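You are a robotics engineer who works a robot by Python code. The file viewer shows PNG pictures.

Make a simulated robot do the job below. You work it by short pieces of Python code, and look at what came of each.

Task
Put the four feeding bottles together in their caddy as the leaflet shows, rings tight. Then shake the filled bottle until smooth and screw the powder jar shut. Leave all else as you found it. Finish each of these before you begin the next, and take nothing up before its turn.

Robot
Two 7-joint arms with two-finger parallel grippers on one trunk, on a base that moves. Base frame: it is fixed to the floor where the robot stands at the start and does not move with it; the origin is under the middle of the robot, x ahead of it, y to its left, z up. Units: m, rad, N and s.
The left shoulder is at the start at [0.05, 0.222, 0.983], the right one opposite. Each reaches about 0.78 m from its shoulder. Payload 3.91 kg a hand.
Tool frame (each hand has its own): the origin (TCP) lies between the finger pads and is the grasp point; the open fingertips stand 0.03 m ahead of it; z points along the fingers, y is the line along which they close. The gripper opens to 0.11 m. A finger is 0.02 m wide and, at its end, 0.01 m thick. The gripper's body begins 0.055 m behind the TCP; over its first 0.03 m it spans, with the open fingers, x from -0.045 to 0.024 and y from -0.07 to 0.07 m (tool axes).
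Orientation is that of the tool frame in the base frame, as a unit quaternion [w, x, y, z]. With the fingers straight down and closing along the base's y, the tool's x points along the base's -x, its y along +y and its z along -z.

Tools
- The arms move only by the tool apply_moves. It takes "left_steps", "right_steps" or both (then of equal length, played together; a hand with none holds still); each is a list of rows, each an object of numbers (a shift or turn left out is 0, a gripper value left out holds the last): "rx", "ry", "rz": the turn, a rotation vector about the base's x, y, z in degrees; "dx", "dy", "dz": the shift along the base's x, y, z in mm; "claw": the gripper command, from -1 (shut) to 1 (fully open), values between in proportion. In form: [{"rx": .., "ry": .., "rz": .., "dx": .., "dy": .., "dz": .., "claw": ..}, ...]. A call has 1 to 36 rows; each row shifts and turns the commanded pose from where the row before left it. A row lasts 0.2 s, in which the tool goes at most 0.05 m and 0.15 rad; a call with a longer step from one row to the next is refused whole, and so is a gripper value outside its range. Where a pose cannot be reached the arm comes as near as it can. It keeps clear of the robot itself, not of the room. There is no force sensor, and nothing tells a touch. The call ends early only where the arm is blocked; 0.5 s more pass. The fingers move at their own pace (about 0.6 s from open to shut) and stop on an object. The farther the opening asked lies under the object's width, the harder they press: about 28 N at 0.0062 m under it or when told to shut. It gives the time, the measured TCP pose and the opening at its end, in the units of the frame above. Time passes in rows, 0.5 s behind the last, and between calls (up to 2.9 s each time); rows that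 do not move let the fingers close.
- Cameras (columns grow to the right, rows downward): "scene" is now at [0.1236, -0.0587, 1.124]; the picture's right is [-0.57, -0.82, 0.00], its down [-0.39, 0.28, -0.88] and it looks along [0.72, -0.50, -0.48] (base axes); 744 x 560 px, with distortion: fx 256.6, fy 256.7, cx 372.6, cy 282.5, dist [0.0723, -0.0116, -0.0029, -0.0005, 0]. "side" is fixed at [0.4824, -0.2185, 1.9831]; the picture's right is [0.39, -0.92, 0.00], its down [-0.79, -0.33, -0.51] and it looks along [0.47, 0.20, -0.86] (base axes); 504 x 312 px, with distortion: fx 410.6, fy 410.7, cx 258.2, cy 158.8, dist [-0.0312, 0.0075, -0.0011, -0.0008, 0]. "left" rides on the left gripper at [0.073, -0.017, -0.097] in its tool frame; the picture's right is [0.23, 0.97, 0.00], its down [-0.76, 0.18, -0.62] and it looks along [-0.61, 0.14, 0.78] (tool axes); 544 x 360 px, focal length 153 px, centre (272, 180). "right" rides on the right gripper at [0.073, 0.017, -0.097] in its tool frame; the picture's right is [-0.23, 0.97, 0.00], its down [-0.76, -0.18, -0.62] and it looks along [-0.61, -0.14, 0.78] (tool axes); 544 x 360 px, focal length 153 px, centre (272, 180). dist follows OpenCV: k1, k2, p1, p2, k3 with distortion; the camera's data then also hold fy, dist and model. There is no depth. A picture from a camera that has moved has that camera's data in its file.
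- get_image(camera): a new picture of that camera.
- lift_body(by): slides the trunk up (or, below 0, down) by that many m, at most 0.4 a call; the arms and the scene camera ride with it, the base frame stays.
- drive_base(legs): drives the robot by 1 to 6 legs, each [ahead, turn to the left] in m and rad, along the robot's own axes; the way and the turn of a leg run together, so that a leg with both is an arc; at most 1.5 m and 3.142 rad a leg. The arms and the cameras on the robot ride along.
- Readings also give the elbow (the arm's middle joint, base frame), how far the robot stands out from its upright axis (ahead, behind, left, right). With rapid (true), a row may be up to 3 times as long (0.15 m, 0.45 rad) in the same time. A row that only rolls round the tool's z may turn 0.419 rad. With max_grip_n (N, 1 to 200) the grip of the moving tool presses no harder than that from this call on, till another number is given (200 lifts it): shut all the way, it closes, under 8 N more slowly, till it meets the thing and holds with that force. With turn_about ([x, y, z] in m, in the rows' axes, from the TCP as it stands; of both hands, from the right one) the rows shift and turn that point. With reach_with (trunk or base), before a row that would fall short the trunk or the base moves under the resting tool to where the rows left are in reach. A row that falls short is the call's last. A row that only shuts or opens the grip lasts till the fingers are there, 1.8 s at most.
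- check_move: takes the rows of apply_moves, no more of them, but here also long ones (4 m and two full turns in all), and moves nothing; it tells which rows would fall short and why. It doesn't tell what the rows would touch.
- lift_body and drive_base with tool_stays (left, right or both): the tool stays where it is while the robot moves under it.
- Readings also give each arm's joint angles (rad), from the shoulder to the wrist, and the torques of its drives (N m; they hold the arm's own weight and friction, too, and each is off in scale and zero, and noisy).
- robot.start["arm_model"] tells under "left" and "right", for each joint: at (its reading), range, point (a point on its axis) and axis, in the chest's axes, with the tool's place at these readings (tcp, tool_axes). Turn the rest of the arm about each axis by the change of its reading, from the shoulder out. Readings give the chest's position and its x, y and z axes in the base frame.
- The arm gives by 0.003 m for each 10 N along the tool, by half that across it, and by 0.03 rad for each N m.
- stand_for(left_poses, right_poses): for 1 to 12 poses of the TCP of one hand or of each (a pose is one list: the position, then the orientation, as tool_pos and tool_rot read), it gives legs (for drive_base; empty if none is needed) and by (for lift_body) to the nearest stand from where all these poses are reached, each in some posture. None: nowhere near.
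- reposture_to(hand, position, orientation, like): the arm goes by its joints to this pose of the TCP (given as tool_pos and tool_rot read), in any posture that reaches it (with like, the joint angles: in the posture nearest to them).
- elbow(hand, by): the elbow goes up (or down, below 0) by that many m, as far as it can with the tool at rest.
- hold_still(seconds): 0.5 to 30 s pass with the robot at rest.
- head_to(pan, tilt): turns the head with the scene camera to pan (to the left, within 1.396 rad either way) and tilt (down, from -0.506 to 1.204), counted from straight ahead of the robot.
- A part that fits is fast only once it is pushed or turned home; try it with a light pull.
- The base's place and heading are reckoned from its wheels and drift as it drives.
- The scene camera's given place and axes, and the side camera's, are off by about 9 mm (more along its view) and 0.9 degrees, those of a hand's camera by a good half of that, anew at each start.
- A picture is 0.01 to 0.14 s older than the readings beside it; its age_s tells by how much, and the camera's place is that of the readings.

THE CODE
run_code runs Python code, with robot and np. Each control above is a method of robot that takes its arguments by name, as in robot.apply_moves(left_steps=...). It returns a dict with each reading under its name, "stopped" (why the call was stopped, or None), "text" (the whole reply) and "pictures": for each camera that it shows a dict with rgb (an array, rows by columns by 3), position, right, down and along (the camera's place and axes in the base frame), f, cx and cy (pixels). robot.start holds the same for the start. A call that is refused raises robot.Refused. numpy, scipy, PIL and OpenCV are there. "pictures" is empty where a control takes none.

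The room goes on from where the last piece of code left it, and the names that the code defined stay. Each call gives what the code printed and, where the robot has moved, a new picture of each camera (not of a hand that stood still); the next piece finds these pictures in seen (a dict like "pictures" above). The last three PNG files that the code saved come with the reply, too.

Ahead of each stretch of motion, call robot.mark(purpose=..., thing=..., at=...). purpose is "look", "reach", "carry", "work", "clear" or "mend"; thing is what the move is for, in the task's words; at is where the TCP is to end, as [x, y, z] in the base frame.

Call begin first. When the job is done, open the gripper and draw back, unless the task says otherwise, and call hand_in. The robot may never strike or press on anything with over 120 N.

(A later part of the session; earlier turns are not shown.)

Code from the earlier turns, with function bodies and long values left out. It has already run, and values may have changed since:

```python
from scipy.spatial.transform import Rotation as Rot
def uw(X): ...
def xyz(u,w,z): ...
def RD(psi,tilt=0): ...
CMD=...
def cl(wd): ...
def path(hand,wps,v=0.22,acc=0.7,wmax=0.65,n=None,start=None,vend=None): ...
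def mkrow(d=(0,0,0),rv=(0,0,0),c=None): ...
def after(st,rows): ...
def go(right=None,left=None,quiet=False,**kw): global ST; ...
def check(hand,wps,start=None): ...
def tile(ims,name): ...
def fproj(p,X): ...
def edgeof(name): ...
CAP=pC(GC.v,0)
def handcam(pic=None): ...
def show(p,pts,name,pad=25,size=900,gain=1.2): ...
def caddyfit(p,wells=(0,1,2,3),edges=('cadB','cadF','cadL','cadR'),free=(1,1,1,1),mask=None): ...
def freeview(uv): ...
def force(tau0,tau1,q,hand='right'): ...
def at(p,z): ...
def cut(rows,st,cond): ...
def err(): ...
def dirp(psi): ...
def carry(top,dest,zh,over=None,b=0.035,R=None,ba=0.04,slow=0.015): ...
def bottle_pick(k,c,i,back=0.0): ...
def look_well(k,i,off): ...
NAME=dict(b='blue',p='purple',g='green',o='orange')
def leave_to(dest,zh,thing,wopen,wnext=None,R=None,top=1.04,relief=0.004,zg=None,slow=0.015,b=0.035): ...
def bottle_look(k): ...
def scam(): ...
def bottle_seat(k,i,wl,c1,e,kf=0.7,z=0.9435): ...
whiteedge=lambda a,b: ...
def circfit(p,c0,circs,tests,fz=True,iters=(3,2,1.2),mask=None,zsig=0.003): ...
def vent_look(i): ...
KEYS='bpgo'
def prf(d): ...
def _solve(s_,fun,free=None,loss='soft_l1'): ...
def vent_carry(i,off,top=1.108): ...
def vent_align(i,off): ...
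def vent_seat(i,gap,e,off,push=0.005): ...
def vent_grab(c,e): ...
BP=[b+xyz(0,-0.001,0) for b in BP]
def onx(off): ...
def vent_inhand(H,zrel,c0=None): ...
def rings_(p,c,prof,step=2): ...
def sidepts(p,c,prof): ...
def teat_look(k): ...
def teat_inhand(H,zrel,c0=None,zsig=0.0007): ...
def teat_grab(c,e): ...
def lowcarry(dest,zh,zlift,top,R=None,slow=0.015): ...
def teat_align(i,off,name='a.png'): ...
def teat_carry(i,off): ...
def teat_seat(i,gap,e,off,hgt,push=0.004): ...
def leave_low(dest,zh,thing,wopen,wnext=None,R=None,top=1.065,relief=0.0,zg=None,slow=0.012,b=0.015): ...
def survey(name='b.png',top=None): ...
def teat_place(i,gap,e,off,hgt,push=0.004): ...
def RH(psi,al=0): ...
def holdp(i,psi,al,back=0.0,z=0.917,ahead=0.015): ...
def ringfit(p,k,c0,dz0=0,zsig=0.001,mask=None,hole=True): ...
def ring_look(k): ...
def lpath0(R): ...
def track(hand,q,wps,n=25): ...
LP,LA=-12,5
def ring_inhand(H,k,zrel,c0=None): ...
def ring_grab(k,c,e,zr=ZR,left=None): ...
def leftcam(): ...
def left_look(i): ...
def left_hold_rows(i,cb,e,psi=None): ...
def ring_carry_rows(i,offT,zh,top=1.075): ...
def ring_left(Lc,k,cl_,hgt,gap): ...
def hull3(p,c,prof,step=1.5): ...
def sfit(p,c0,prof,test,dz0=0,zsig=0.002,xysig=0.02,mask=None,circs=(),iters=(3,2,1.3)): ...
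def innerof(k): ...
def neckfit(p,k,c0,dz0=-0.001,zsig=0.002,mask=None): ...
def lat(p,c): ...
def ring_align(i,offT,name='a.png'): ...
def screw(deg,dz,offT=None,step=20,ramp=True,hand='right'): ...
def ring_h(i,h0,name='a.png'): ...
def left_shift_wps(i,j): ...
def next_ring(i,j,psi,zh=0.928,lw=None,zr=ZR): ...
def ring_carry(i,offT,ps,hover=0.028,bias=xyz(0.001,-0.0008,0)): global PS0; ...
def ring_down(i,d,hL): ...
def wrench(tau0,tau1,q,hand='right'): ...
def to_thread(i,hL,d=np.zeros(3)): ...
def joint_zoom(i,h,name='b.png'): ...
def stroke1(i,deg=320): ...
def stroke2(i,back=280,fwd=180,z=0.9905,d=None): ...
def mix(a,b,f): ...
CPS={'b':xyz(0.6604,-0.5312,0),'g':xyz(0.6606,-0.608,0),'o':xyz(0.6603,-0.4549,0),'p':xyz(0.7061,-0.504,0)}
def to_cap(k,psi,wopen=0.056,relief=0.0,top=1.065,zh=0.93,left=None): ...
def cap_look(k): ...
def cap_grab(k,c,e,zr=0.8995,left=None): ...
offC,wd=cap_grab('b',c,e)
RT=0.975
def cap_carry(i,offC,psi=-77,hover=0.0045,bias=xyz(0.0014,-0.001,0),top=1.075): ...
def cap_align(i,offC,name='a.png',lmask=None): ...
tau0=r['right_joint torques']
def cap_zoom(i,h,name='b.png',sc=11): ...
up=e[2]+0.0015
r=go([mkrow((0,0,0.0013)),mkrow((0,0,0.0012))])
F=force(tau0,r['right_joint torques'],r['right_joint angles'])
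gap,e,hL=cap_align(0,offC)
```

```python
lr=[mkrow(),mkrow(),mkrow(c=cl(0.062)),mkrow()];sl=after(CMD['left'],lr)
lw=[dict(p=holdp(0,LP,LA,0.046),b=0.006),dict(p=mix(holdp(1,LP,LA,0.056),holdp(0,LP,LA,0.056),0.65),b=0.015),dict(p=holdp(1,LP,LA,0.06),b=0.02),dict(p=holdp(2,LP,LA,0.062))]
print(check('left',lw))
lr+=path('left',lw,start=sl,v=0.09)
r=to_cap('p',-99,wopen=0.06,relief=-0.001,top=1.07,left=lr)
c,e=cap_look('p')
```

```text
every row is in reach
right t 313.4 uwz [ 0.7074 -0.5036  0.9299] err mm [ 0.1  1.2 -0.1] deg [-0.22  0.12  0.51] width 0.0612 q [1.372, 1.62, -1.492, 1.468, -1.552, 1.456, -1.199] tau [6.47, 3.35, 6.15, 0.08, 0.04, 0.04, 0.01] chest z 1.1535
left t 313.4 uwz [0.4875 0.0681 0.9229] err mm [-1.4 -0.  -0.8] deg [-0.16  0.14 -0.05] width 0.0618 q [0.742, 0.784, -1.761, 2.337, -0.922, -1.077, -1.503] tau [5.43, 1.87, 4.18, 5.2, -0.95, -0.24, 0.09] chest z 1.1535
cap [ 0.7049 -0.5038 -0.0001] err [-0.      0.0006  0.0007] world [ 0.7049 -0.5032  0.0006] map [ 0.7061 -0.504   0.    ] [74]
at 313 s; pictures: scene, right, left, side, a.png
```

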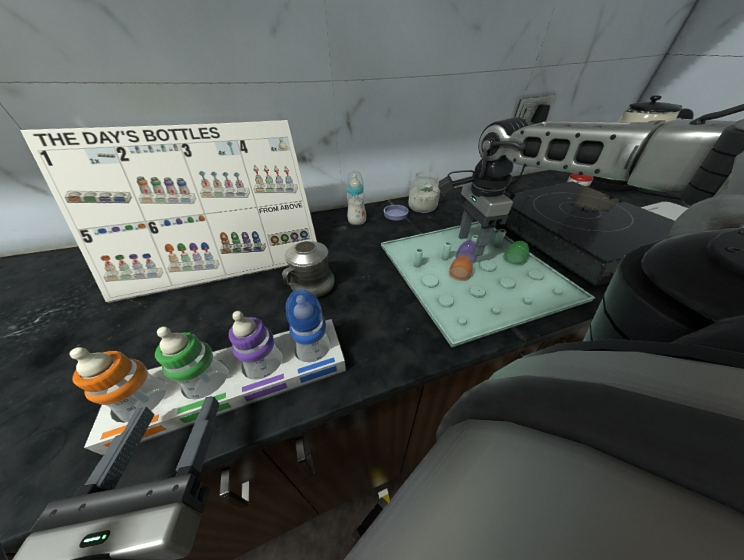

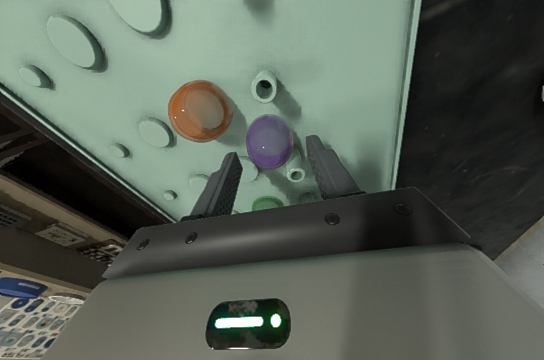

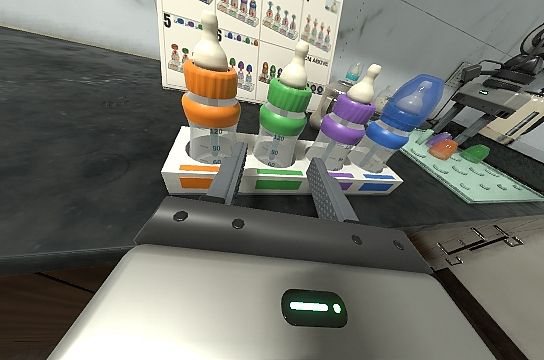

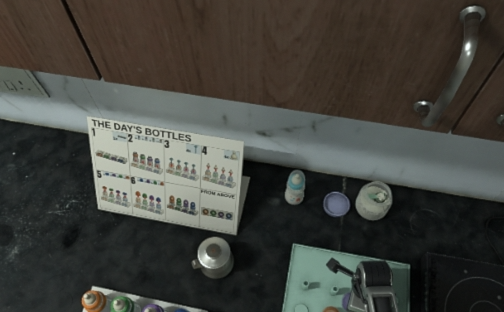

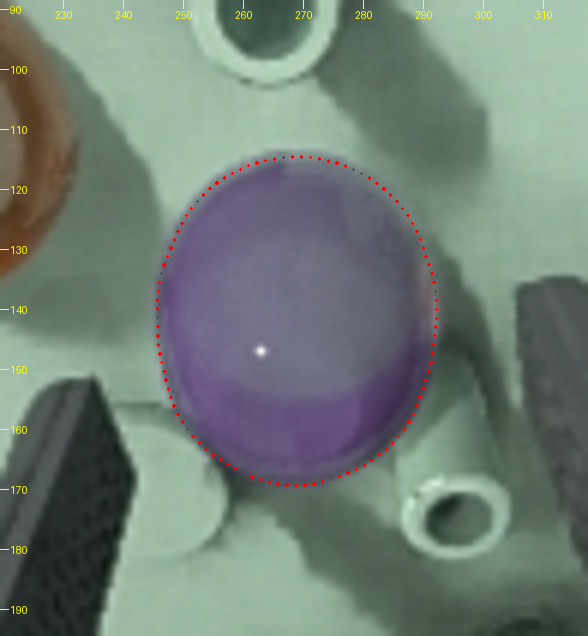

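```python
offC,wd=cap_grab('p',c,e);print(offC,wd)
if 0.046<wd<0.049:
    r=cap_carry(1,offC,psi=-99,hover=0.0055,bias=xyz(0.001,-0.002,0));tau0=r['right_joint torques']
    gap,e,hL=cap_align(1,offC);cap_zoom(1,0.004)
```

```text
right t 315.3 uwz [ 0.7033 -0.5018  0.8991] err mm [-1.6  1.9 -0.3] deg [-0.22  0.12  0.51] width 0.0466 q [1.312, 1.613, -1.538, 1.477, -1.541, 1.351, -1.185] tau [5.75, 3.61, 6.01, -0.36, 0.04, 0.03, -0.03] chest z 1.1535
in hand (rim centre) [-0.0002 -0.0008 -0.0321] [43] err [-0.0012  0.0022  0.0003]
[-0.0009 -0.      0.0321] 0.0466
right t 319.6 uwz [ 0.5634 -0.027   1.0137] err mm [-2.7  1.3  1.1] deg [-0.03 -0.16  0.43] width 0.0466 q [1.672, 0.574, -1.51, 1.976, -1.447, 1.644, 0.363] tau [12.47, 0.98, 5.79, -0.54, 0.01, -0.05, -0.04] chest z 1.152
right [0.0007 0.0002] 0.008 [46, 20] left [0.0003 0.0007] 0.0054 [60] err [-0.0037  0.0008  0.0013] GAP [0.0008 0.0003]
at 320 s; pictures: scene, right, side, a.png, b.png
```

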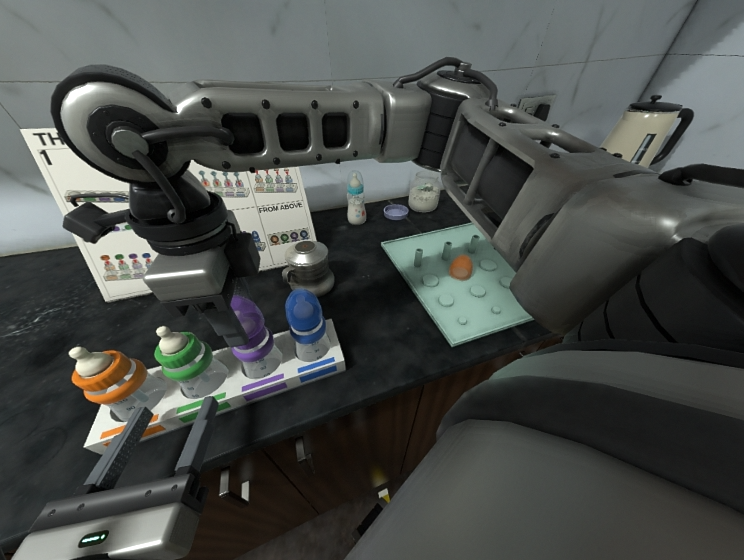

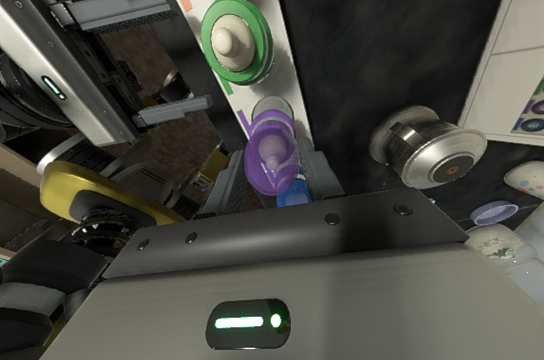

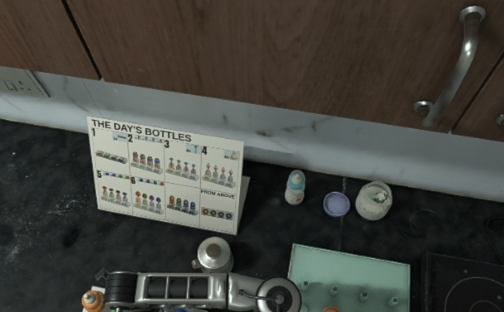

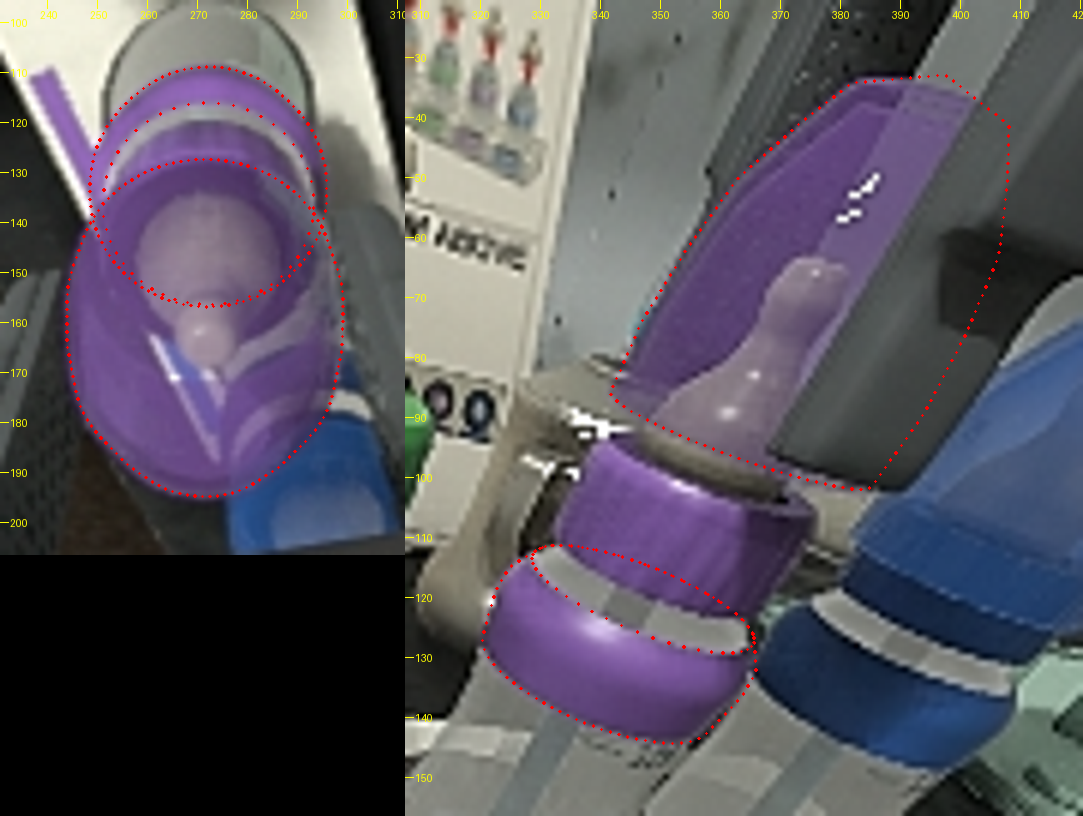

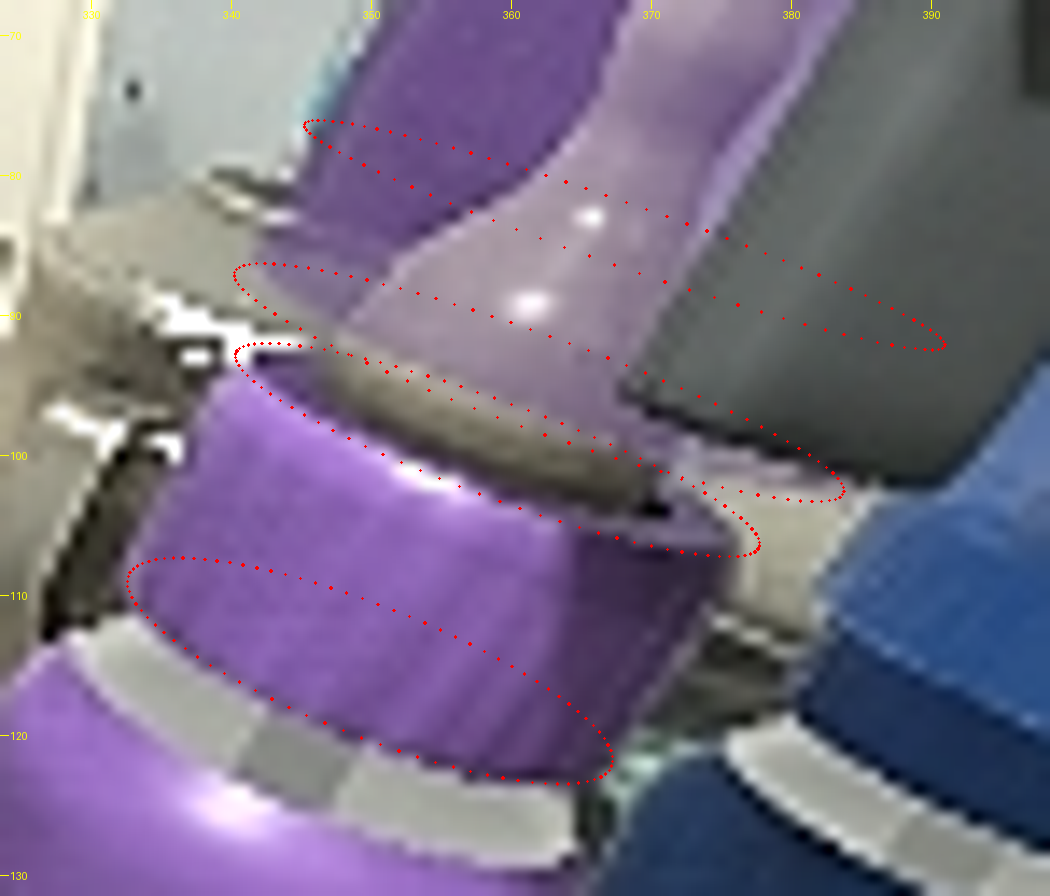

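```python
def cap_on(i,d,hL):
    dz=hL+0.004
    r=go([mkrow(d+[0,0,-0.15*dz]),mkrow((0,0,-0.3*dz)),mkrow((0,0,-0.3*dz)),mkrow((0,0,-0.25*dz))])
    F=force(tau0,r['right_joint torques'],r['right_joint angles']);print('F',F)
    gap,e,h=cap_align(i,offC)
    if F[2]<-4 or h>-0.002: return False,gap,e,h
    robot.mark(purpose='work',thing=NAME[i]+' cap',at=(CMD['right'][0]-[0,0,0.007]).tolist())
    dz=h+0.0104+0.0078
    r=go([mkrow(gap*0.5+[0,0,-0.25*dz]),mkrow((0,0,-0.27*dz)),mkrow((0,0,-0.2*dz)),mkrow((0,0,-0.16*dz)),mkrow((0,0,-0.12*dz))])
    F=force(tau0,r['right_joint torques'],r['right_joint angles']);print('F',F)
    gap,e,h=cap_align(i,offC);cap_zoom(i,-0.0104)
    return True,gap,e,h
ok,gap,e,hL=cap_on(1,xyz(0.0006,0.0005,0),hL)
```

```text
right t 320.8 uwz [ 0.5645 -0.0277  1.0037] err mm [-2.2  0.2  0.5] deg [-0.03 -0.16  0.35] width 0.0466 q [1.653, 0.572, -1.524, 1.974, -1.471, 1.628, 0.361] tau [11.92, 0.73, 5.71, -0.6, -0.03, -0.06, -0.06] chest z 1.152
F [ 0.2348  1.0476 -1.1204]
right [-0.0005 -0.0009] -0.0025 [46, 16] left [-0.0001 -0.0013] -0.0048 [51] err [-0.0022  0.0012  0.0001] GAP [-0.0005 -0.001 ]
right t 322.0 uwz [ 0.5636 -0.0278  0.9969] err mm [-2.9  0.6  7.1] deg [ 0.07 -0.09  0.35] width 0.0466 q [1.639, 0.576, -1.531, 1.977, -1.485, 1.62, 0.36] tau [7.68, -0.17, 1.14, -0.29, -0.09, -0.28, -0.03] chest z 1.1514
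F [ -0.2135   3.8381 -15.6299]
right [-0.0002 -0.0001] -0.009 [47, 13] left [ 0.0012 -0.0012] -0.0107 [47] err [-0.0026  0.0005  0.0065] GAP [-0.0002 -0.0001]
at 322 s; pictures: scene, right, side, a.png, b.png
```

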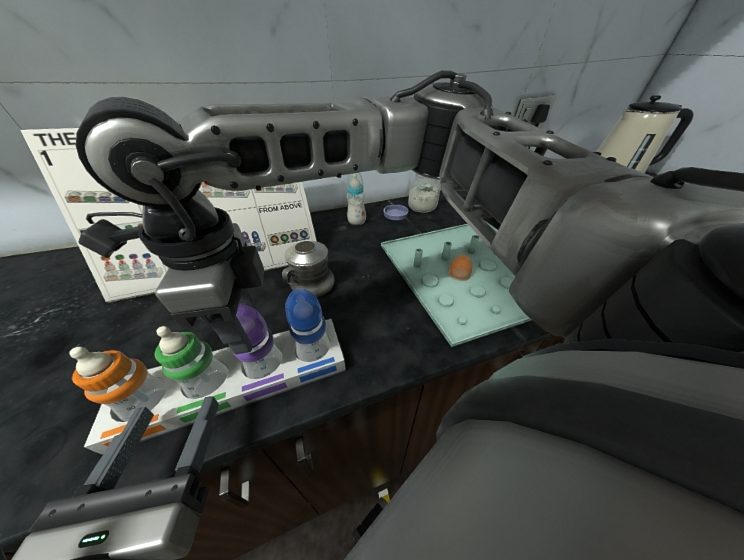

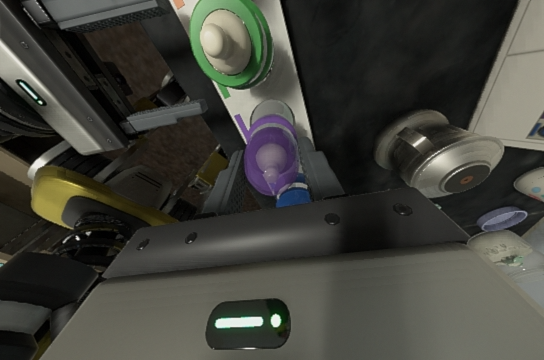

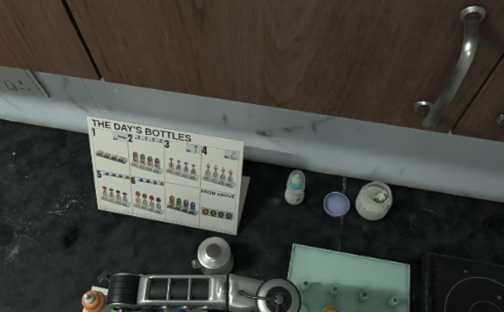

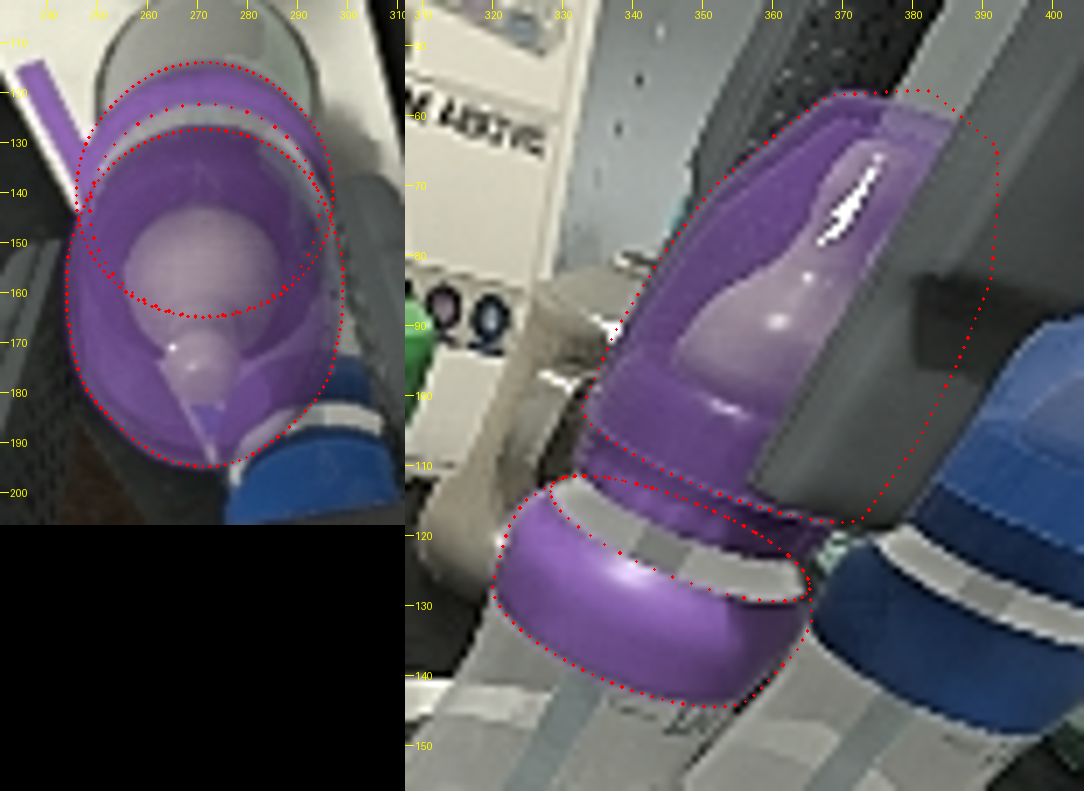

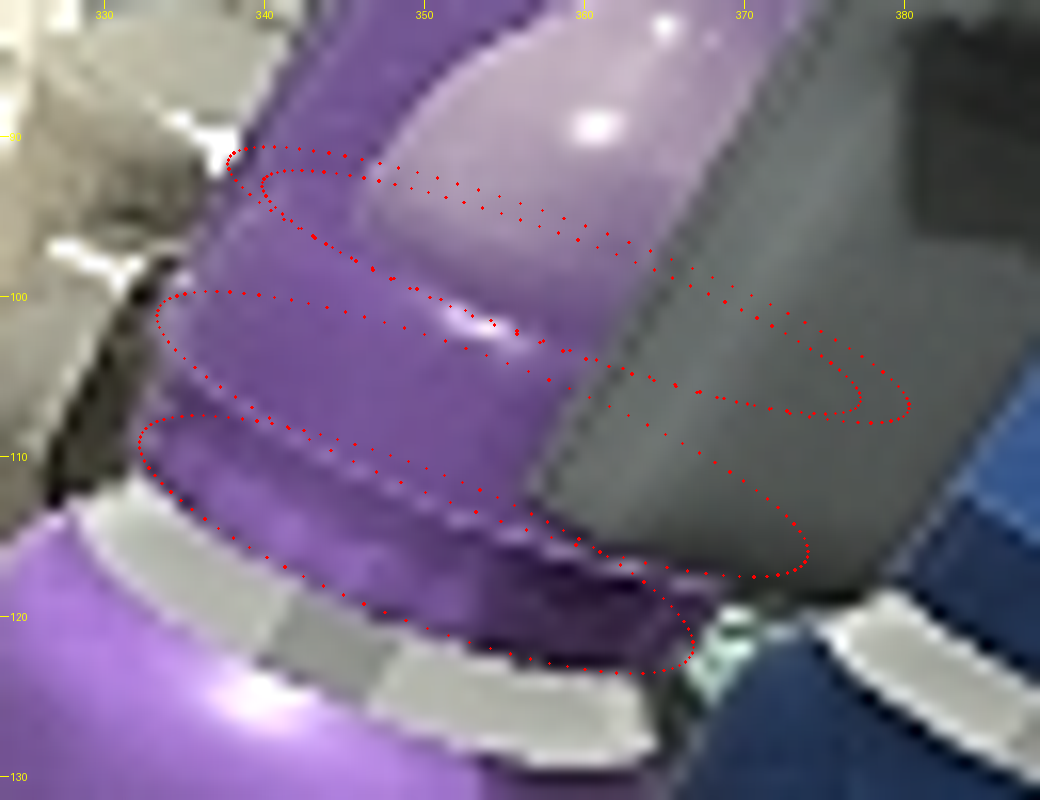

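```python
def cap_state(i):
    Lc=leftcam();k=KEYS[i];ymin=fproj(Lc,np.array([at(BP[i]-Lc['err'],0.944)]))[0,1]
    cl_,pl,nl=neckfit(Lc,k,BP[i]-Lc['err'],-0.001-Lc['err'][2],zsig=0.004,mask=lambda uv:uv[:,1]>ymin-4)
    cr,pr,nr_=sfit(Lc,cl_,CAP,edgeof(k),RT+cl_[2]-0.0095-CAP[0,1],zsig=0.003,xysig=0.0007)
    print(NAME[i],'collar',uw(cl_),'cap rim under ring top',round(CAP[0,1]+cr[2]-(RT+cl_[2]),4),nr_);return cl_,show(Lc,pl+pr,'a.png',pad=12,size=700,gain=1)
c0_,im0=cap_state(1)
up=e[2]+0.0014+0.0028
r=go([mkrow((0,0,up*0.4)),mkrow((0,0,up*0.4)),mkrow((0,0,up*0.2))])
c1_,im1=cap_state(1);tile([im0,im1],'a.png')
```

```text
purple collar [ 0.5661 -0.0283 -0.0008] cap rim under ring top -0.0107 [50]
right t 322.9 uwz [ 0.565  -0.0275  1.    ] err mm [-1.6  0.8 -0.5] deg [-0.03 -0.16  0.35] width 0.0466 q [1.646, 0.576, -1.524, 1.977, -1.478, 1.627, 0.36] tau [12.76, 0.46, 6.18, -0.78, 0.08, 0.1, -0.03] chest z 1.152
purple collar [ 0.5669 -0.0297  0.0011] cap rim under ring top -0.0092 [52]
at 323 s; pictures: scene, right, side, a.png
```

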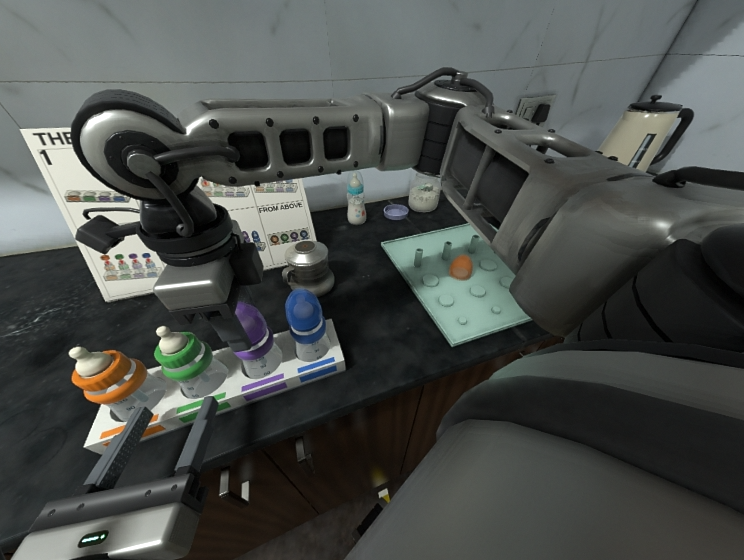

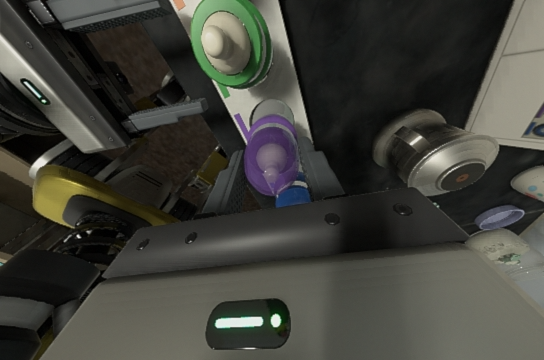

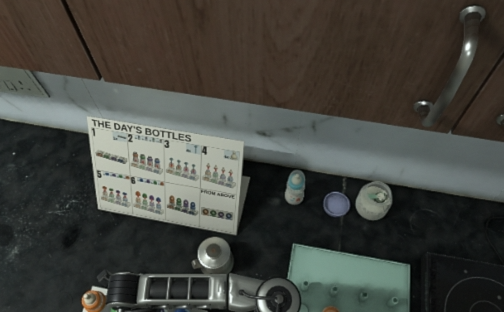

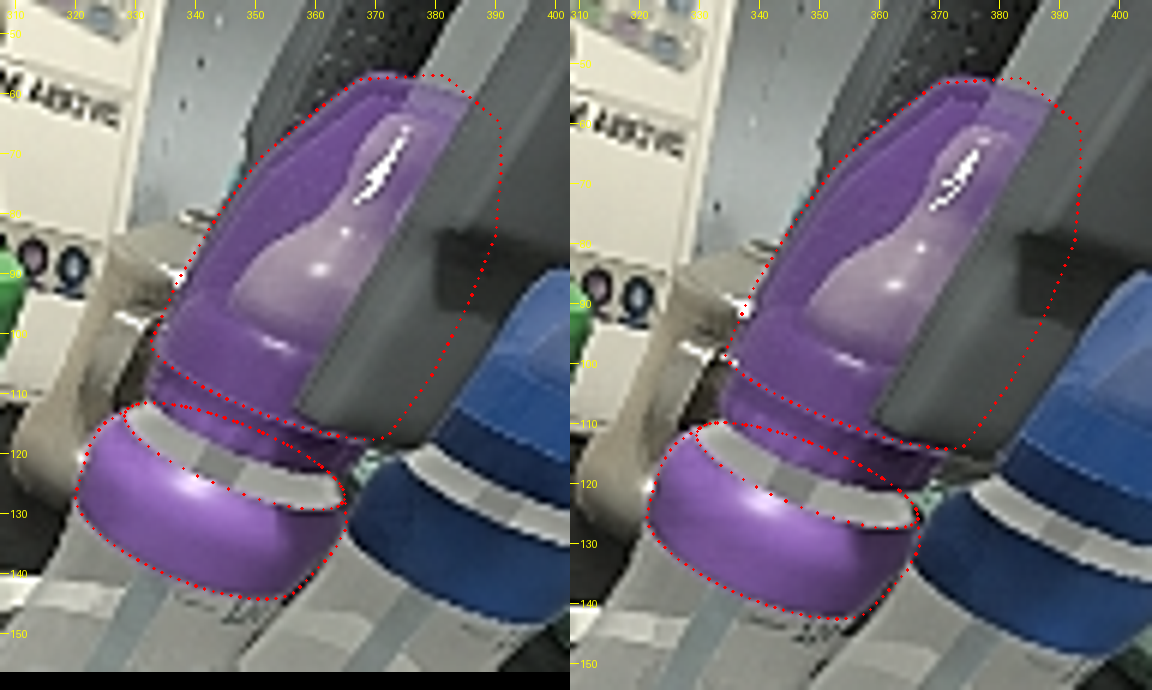

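```python
def to_cap(k,psi,wopen=0.06,down=0.003,top=1.07,zh=0.93,left=None):
    dest=CPS[k]+xyz(0.0008,-0.0008,0)
    rows=[mkrow((0,0,-down)),mkrow(c=cl(wopen)),mkrow()];st=after(CMD['right'],rows)
    w=[dict(p=at(st[0],top),b=0.015),dict(p=xyz(0.59,-0.22,top),b=0.08),dict(p=at(dest,zh+0.05),b=0.025,R=RD(psi),c=cl(0.062)),dict(p=at(dest,zh+0.012),b=0),dict(p=at(dest,zh),v=0.05)]
    w[1]['R']=Rot.concatenate([st[1],RD(psi)]).mean()
    robot.mark(purpose='reach',thing=NAME[k]+' cap',at=at(dest,0.899).tolist())
    return go(rows+path('right',w,start=st),left)
print(check('right',[dict(p=at(CMD['right'][0],1.07)),dict(p=at(CPS['g'],0.98),R=RD(-90)),dict(p=at(CPS['g'],0.899))]))
r=to_cap('g',-90)
c,e=cap_look('g')
```

```text
every row is in reach
right t 327.9 uwz [ 0.6573 -0.6071  0.9316] err mm [-4.1  1.7  1.6] deg [-0.07  0.09  0.04] width 0.0615 q [1.454, 1.794, -1.585, 1.34, -1.52, 1.452, -1.655] tau [2.76, 2.36, 5.72, -0.69, 0.07, -0.06, -0.08] chest z 1.1482
cap [ 0.663  -0.6078 -0.0014] err [-0.0032  0.0017  0.0012] world [ 0.6598 -0.6061 -0.0003] map [ 0.6606 -0.608   0.    ] [96]
at 328 s; pictures: scene, right, side, a.png
```

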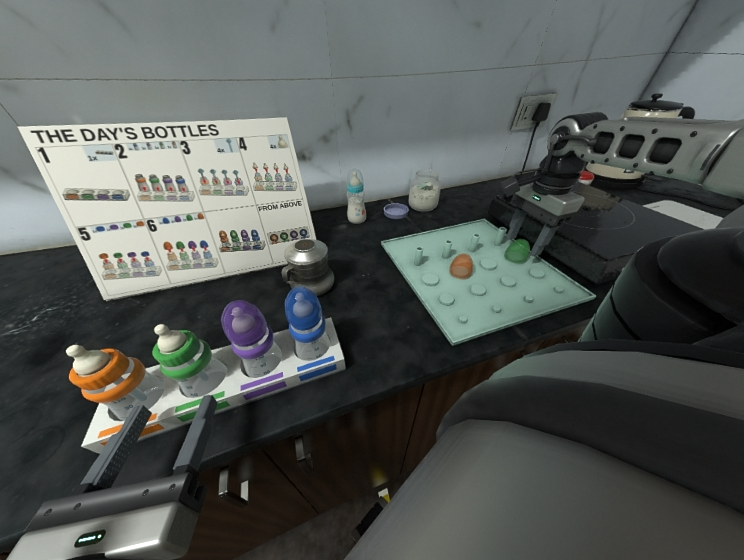

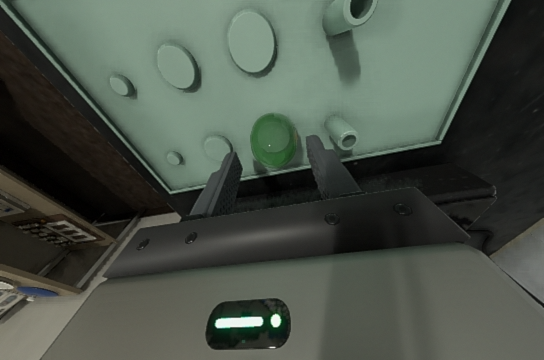

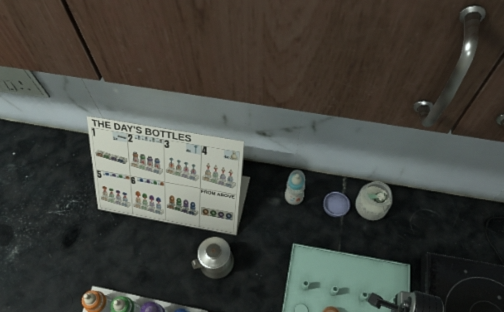

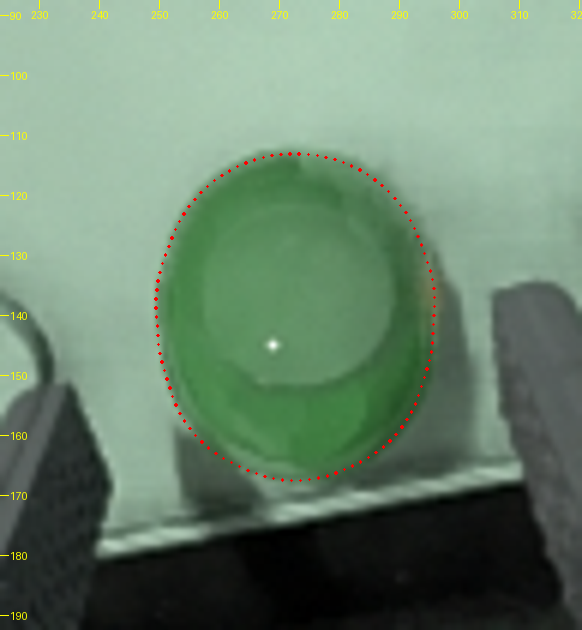

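```python
offC,wd=cap_grab('g',c,e);print(offC,wd)
if 0.046<wd<0.049:
    cg_,_=cap_state(2)
    r=cap_carry(2,offC,psi=-90,hover=0.0055,bias=xyz(0.002,-0.0015,0));tau0=r['right_joint torques']
    gap,e,hL=cap_align(2,offC);cap_zoom(2,0.005)
```

```text
right t 329.8 uwz [ 0.6606 -0.6077  0.899 ] err mm [-2.  -0.1  0.4] deg [-0.07  0.09  0.04] width 0.0478 q [1.412, 1.765, -1.66, 1.312, -1.482, 1.342, -1.66] tau [3.36, 2.64, 5.63, -0.5, 0.04, 0.03, -0.03] chest z 1.1482
in hand (rim centre) [ 0.0004  0.0019 -0.0306] [57] err [-0.0011 -0.0002  0.0008]
[0.0019 0.0004 0.0306] 0.0478
green collar [ 0.5691  0.0502 -0.0005] cap rim under ring top -0.0101 [12]
right t 334.6 uwz [0.5639 0.049  1.0122] err mm [-1.6  0.2  1.1] deg [0.02 0.16 0.45] width 0.0478 q [1.712, 0.316, -1.552, 1.716, -1.428, 1.614, 0.201] tau [13.08, 0.32, 6.18, -1.02, 0.03, 0.01, -0.07] chest z 1.147
right [ 0.0035 -0.0006] 0.0087 [52, 19] left [ 0.0035 -0.0005] 0.009 [4] err [-0.0019  0.0005  0.0019] GAP [ 0.0035 -0.0005]
at 335 s; pictures: scene, right, side, a.png, b.png
```

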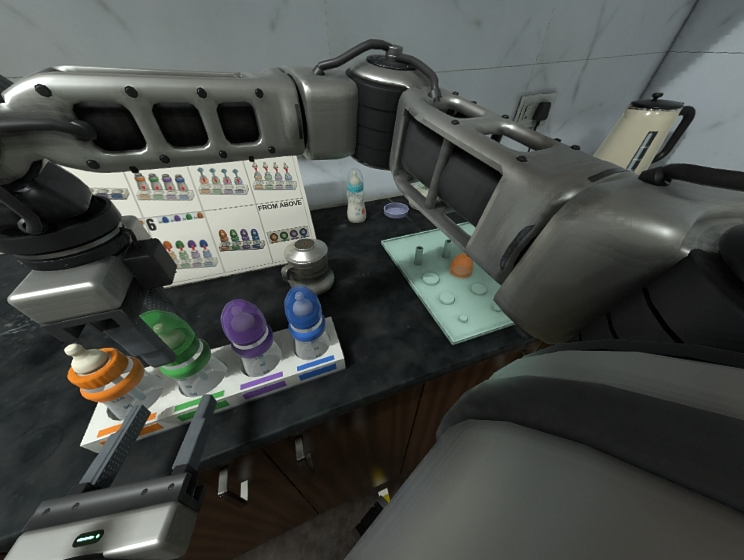

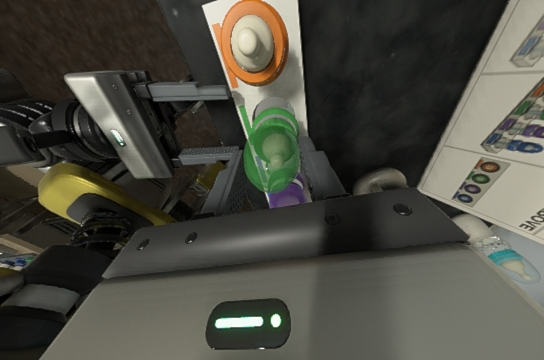

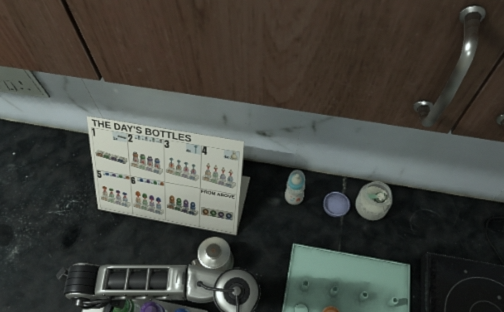

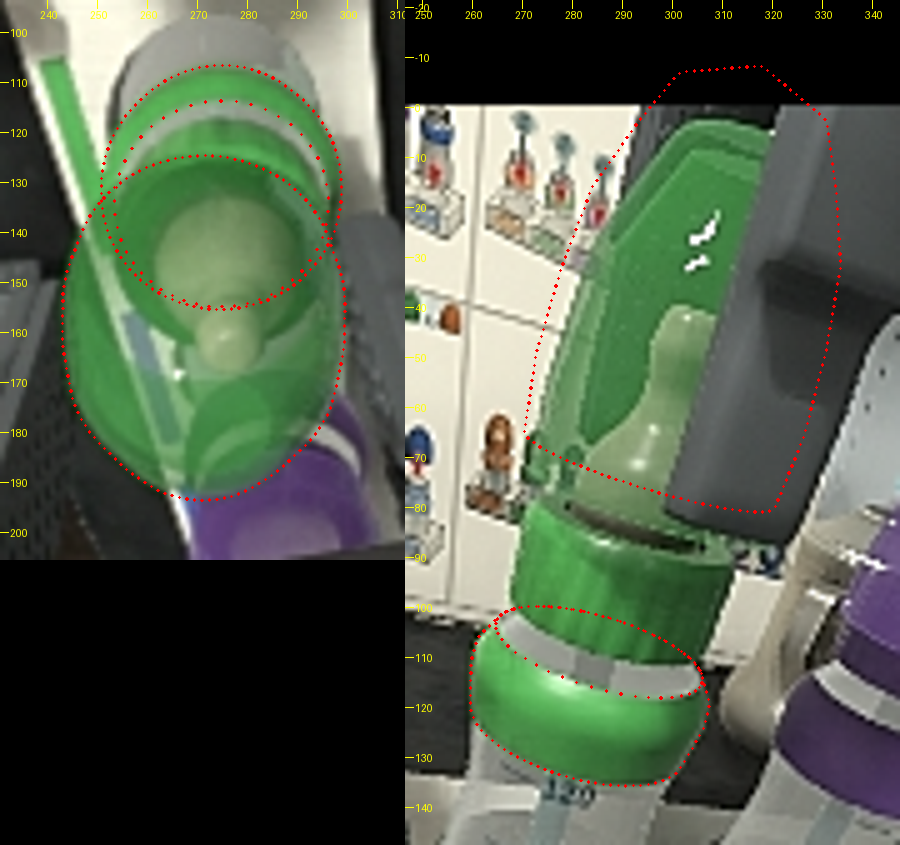

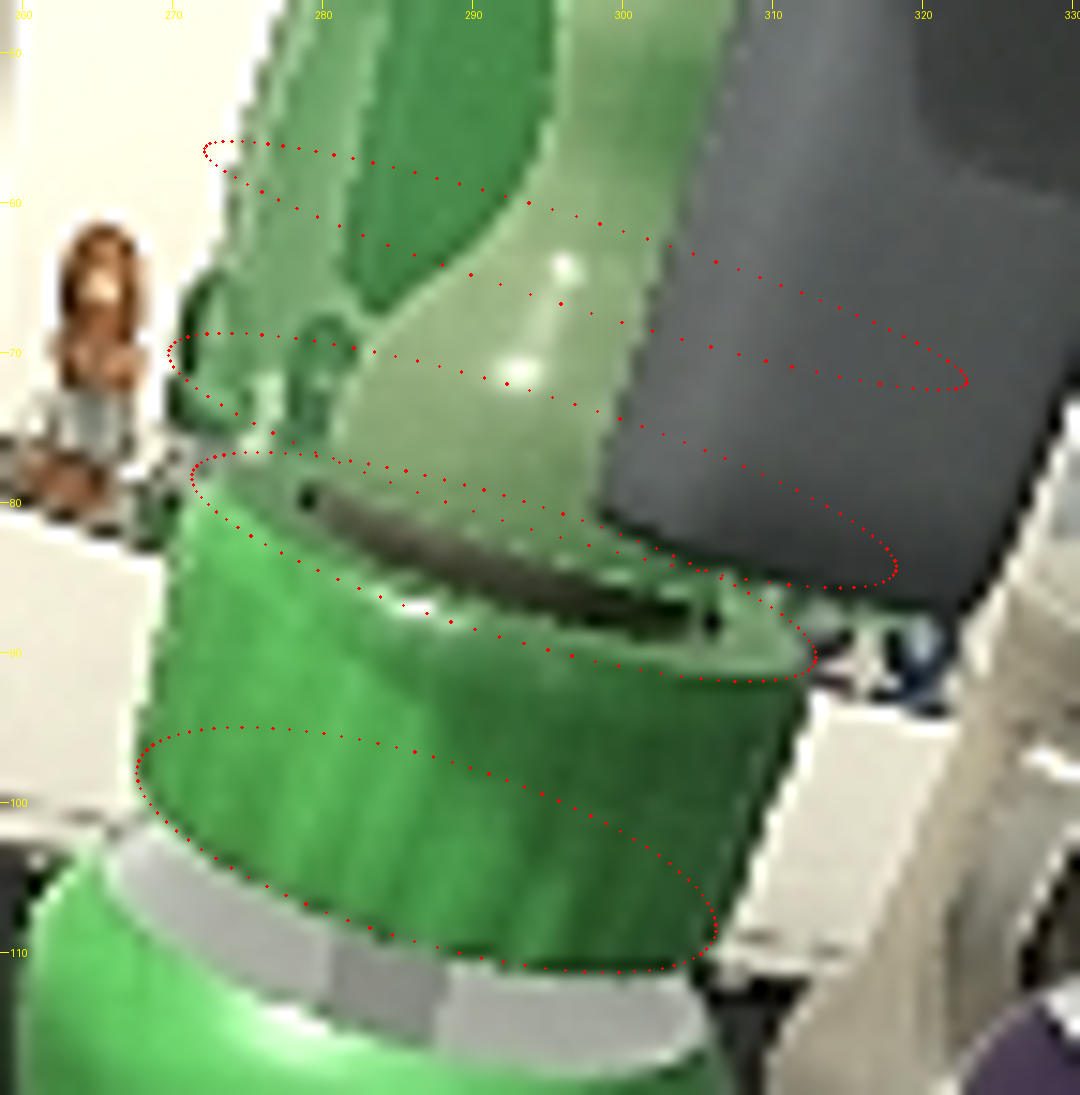

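```python
offC=np.array([0.0003,0.0002,0.0335])
d=xyz(0.004,0.0012,0)
r=go([mkrow(d*0.6),mkrow(d*0.4)]);tau0=r['right_joint torques']
gap,e,hL=cap_align(2,offC);cap_zoom(2,0.003)
```

```text
right t 335.2 uwz [0.5663 0.05   1.0124] err mm [-3.2 -0.1  1.3] deg [0.02 0.16 0.45] width 0.0478 q [1.71, 0.316, -1.552, 1.7, -1.428, 1.614, 0.187] tau [13.07, 0.32, 6.15, -0.65, -0.01, 0.04, -0.06] chest z 1.147
right [-0.0004  0.0001] 0.0061 [47, 19] left [ 0.0036 -0.0005] 0.0047 [46] err [-0.0025 -0.0001  0.0023] GAP [-0.0001  0.0008]
at 335 s; pictures: scene, right, side, a.png, b.png
```

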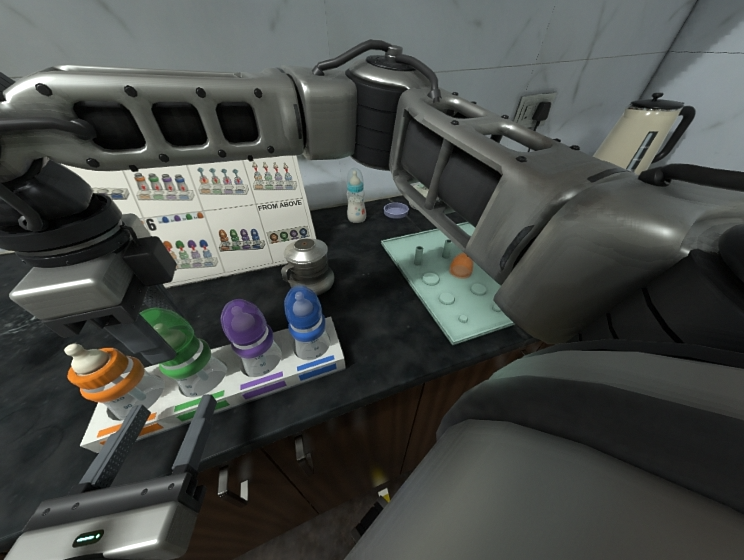

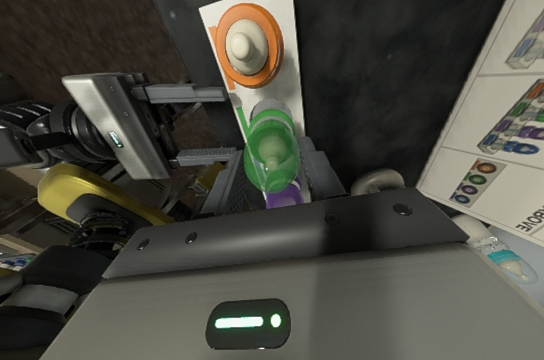

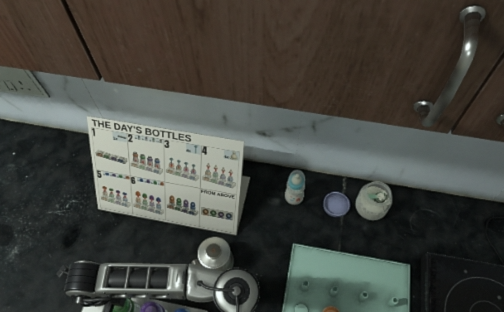

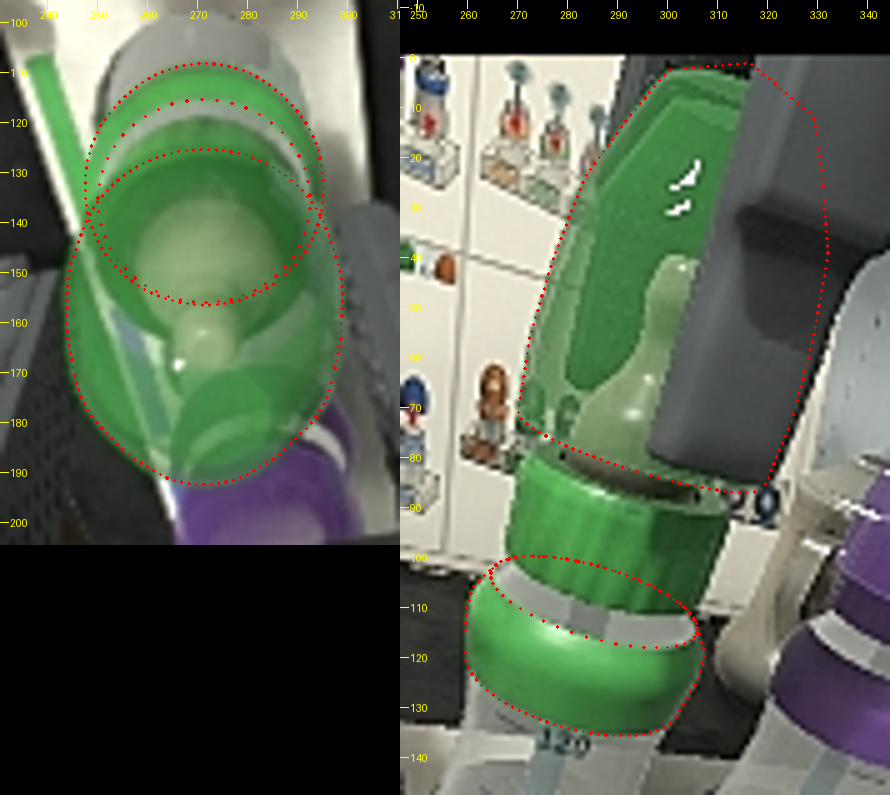

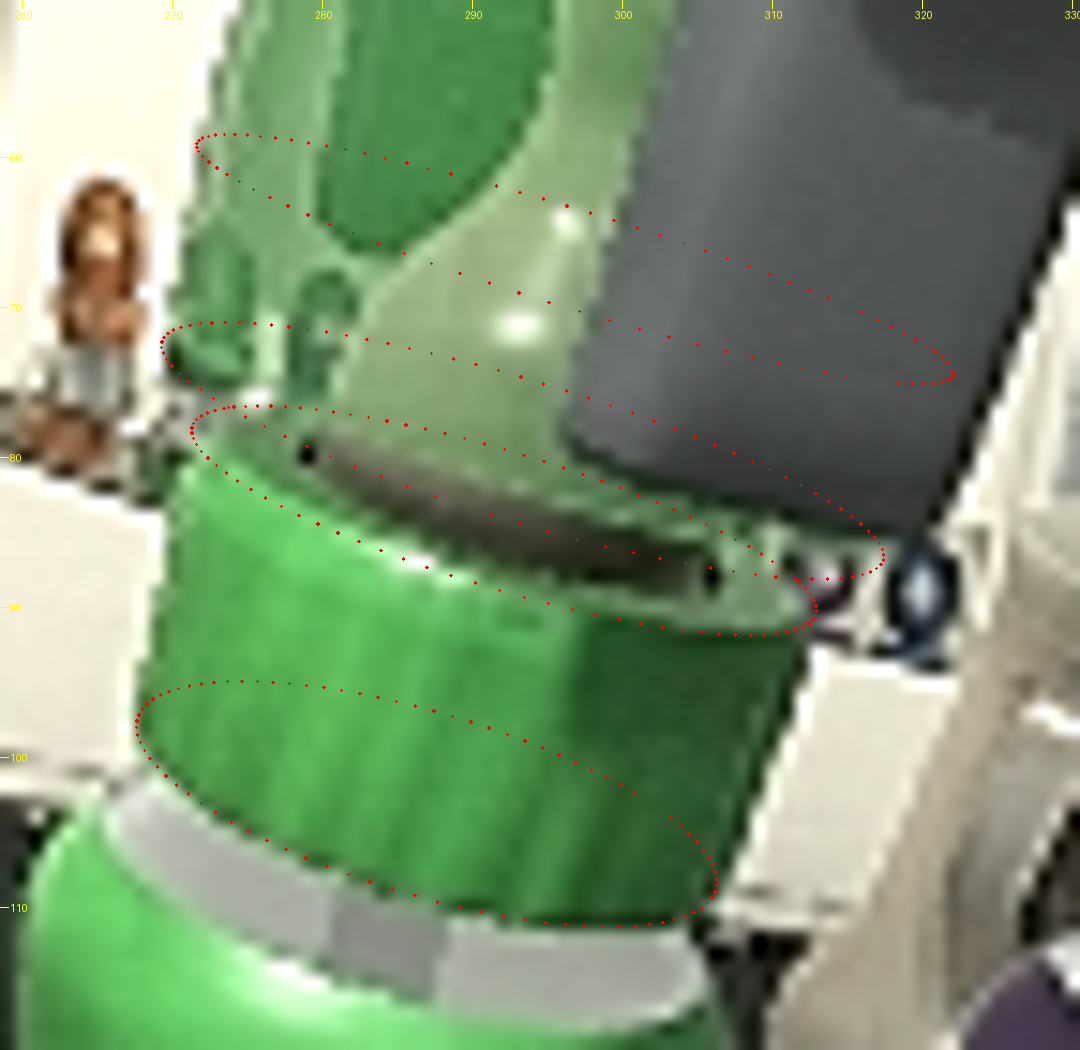

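```python
ok,gap,e,hL=cap_on(2,xyz(0,0.0002,0),0.0045)
```

```text
right t 336.4 uwz [0.5672 0.0517 1.0068] err mm [-2.3  1.5  4.2] deg [-0.03 -0.32  0.45] width 0.0478 q [1.702, 0.311, -1.56, 1.702, -1.445, 1.606, 0.188] tau [10.56, 0.18, 3.64, -0.49, -0.03, -0.27, -0.03] chest z 1.1471
F [ 0.2233  0.2335 -8.0012]
right [ 0.0001 -0.0013] 0.0006 [47, 16] left [0.0006 0.0004] 0.0009 [51] err [-0.0021  0.0011  0.0051] GAP [0.0005 0.0004]
at 336 s; pictures: scene, right, side, a.png
```

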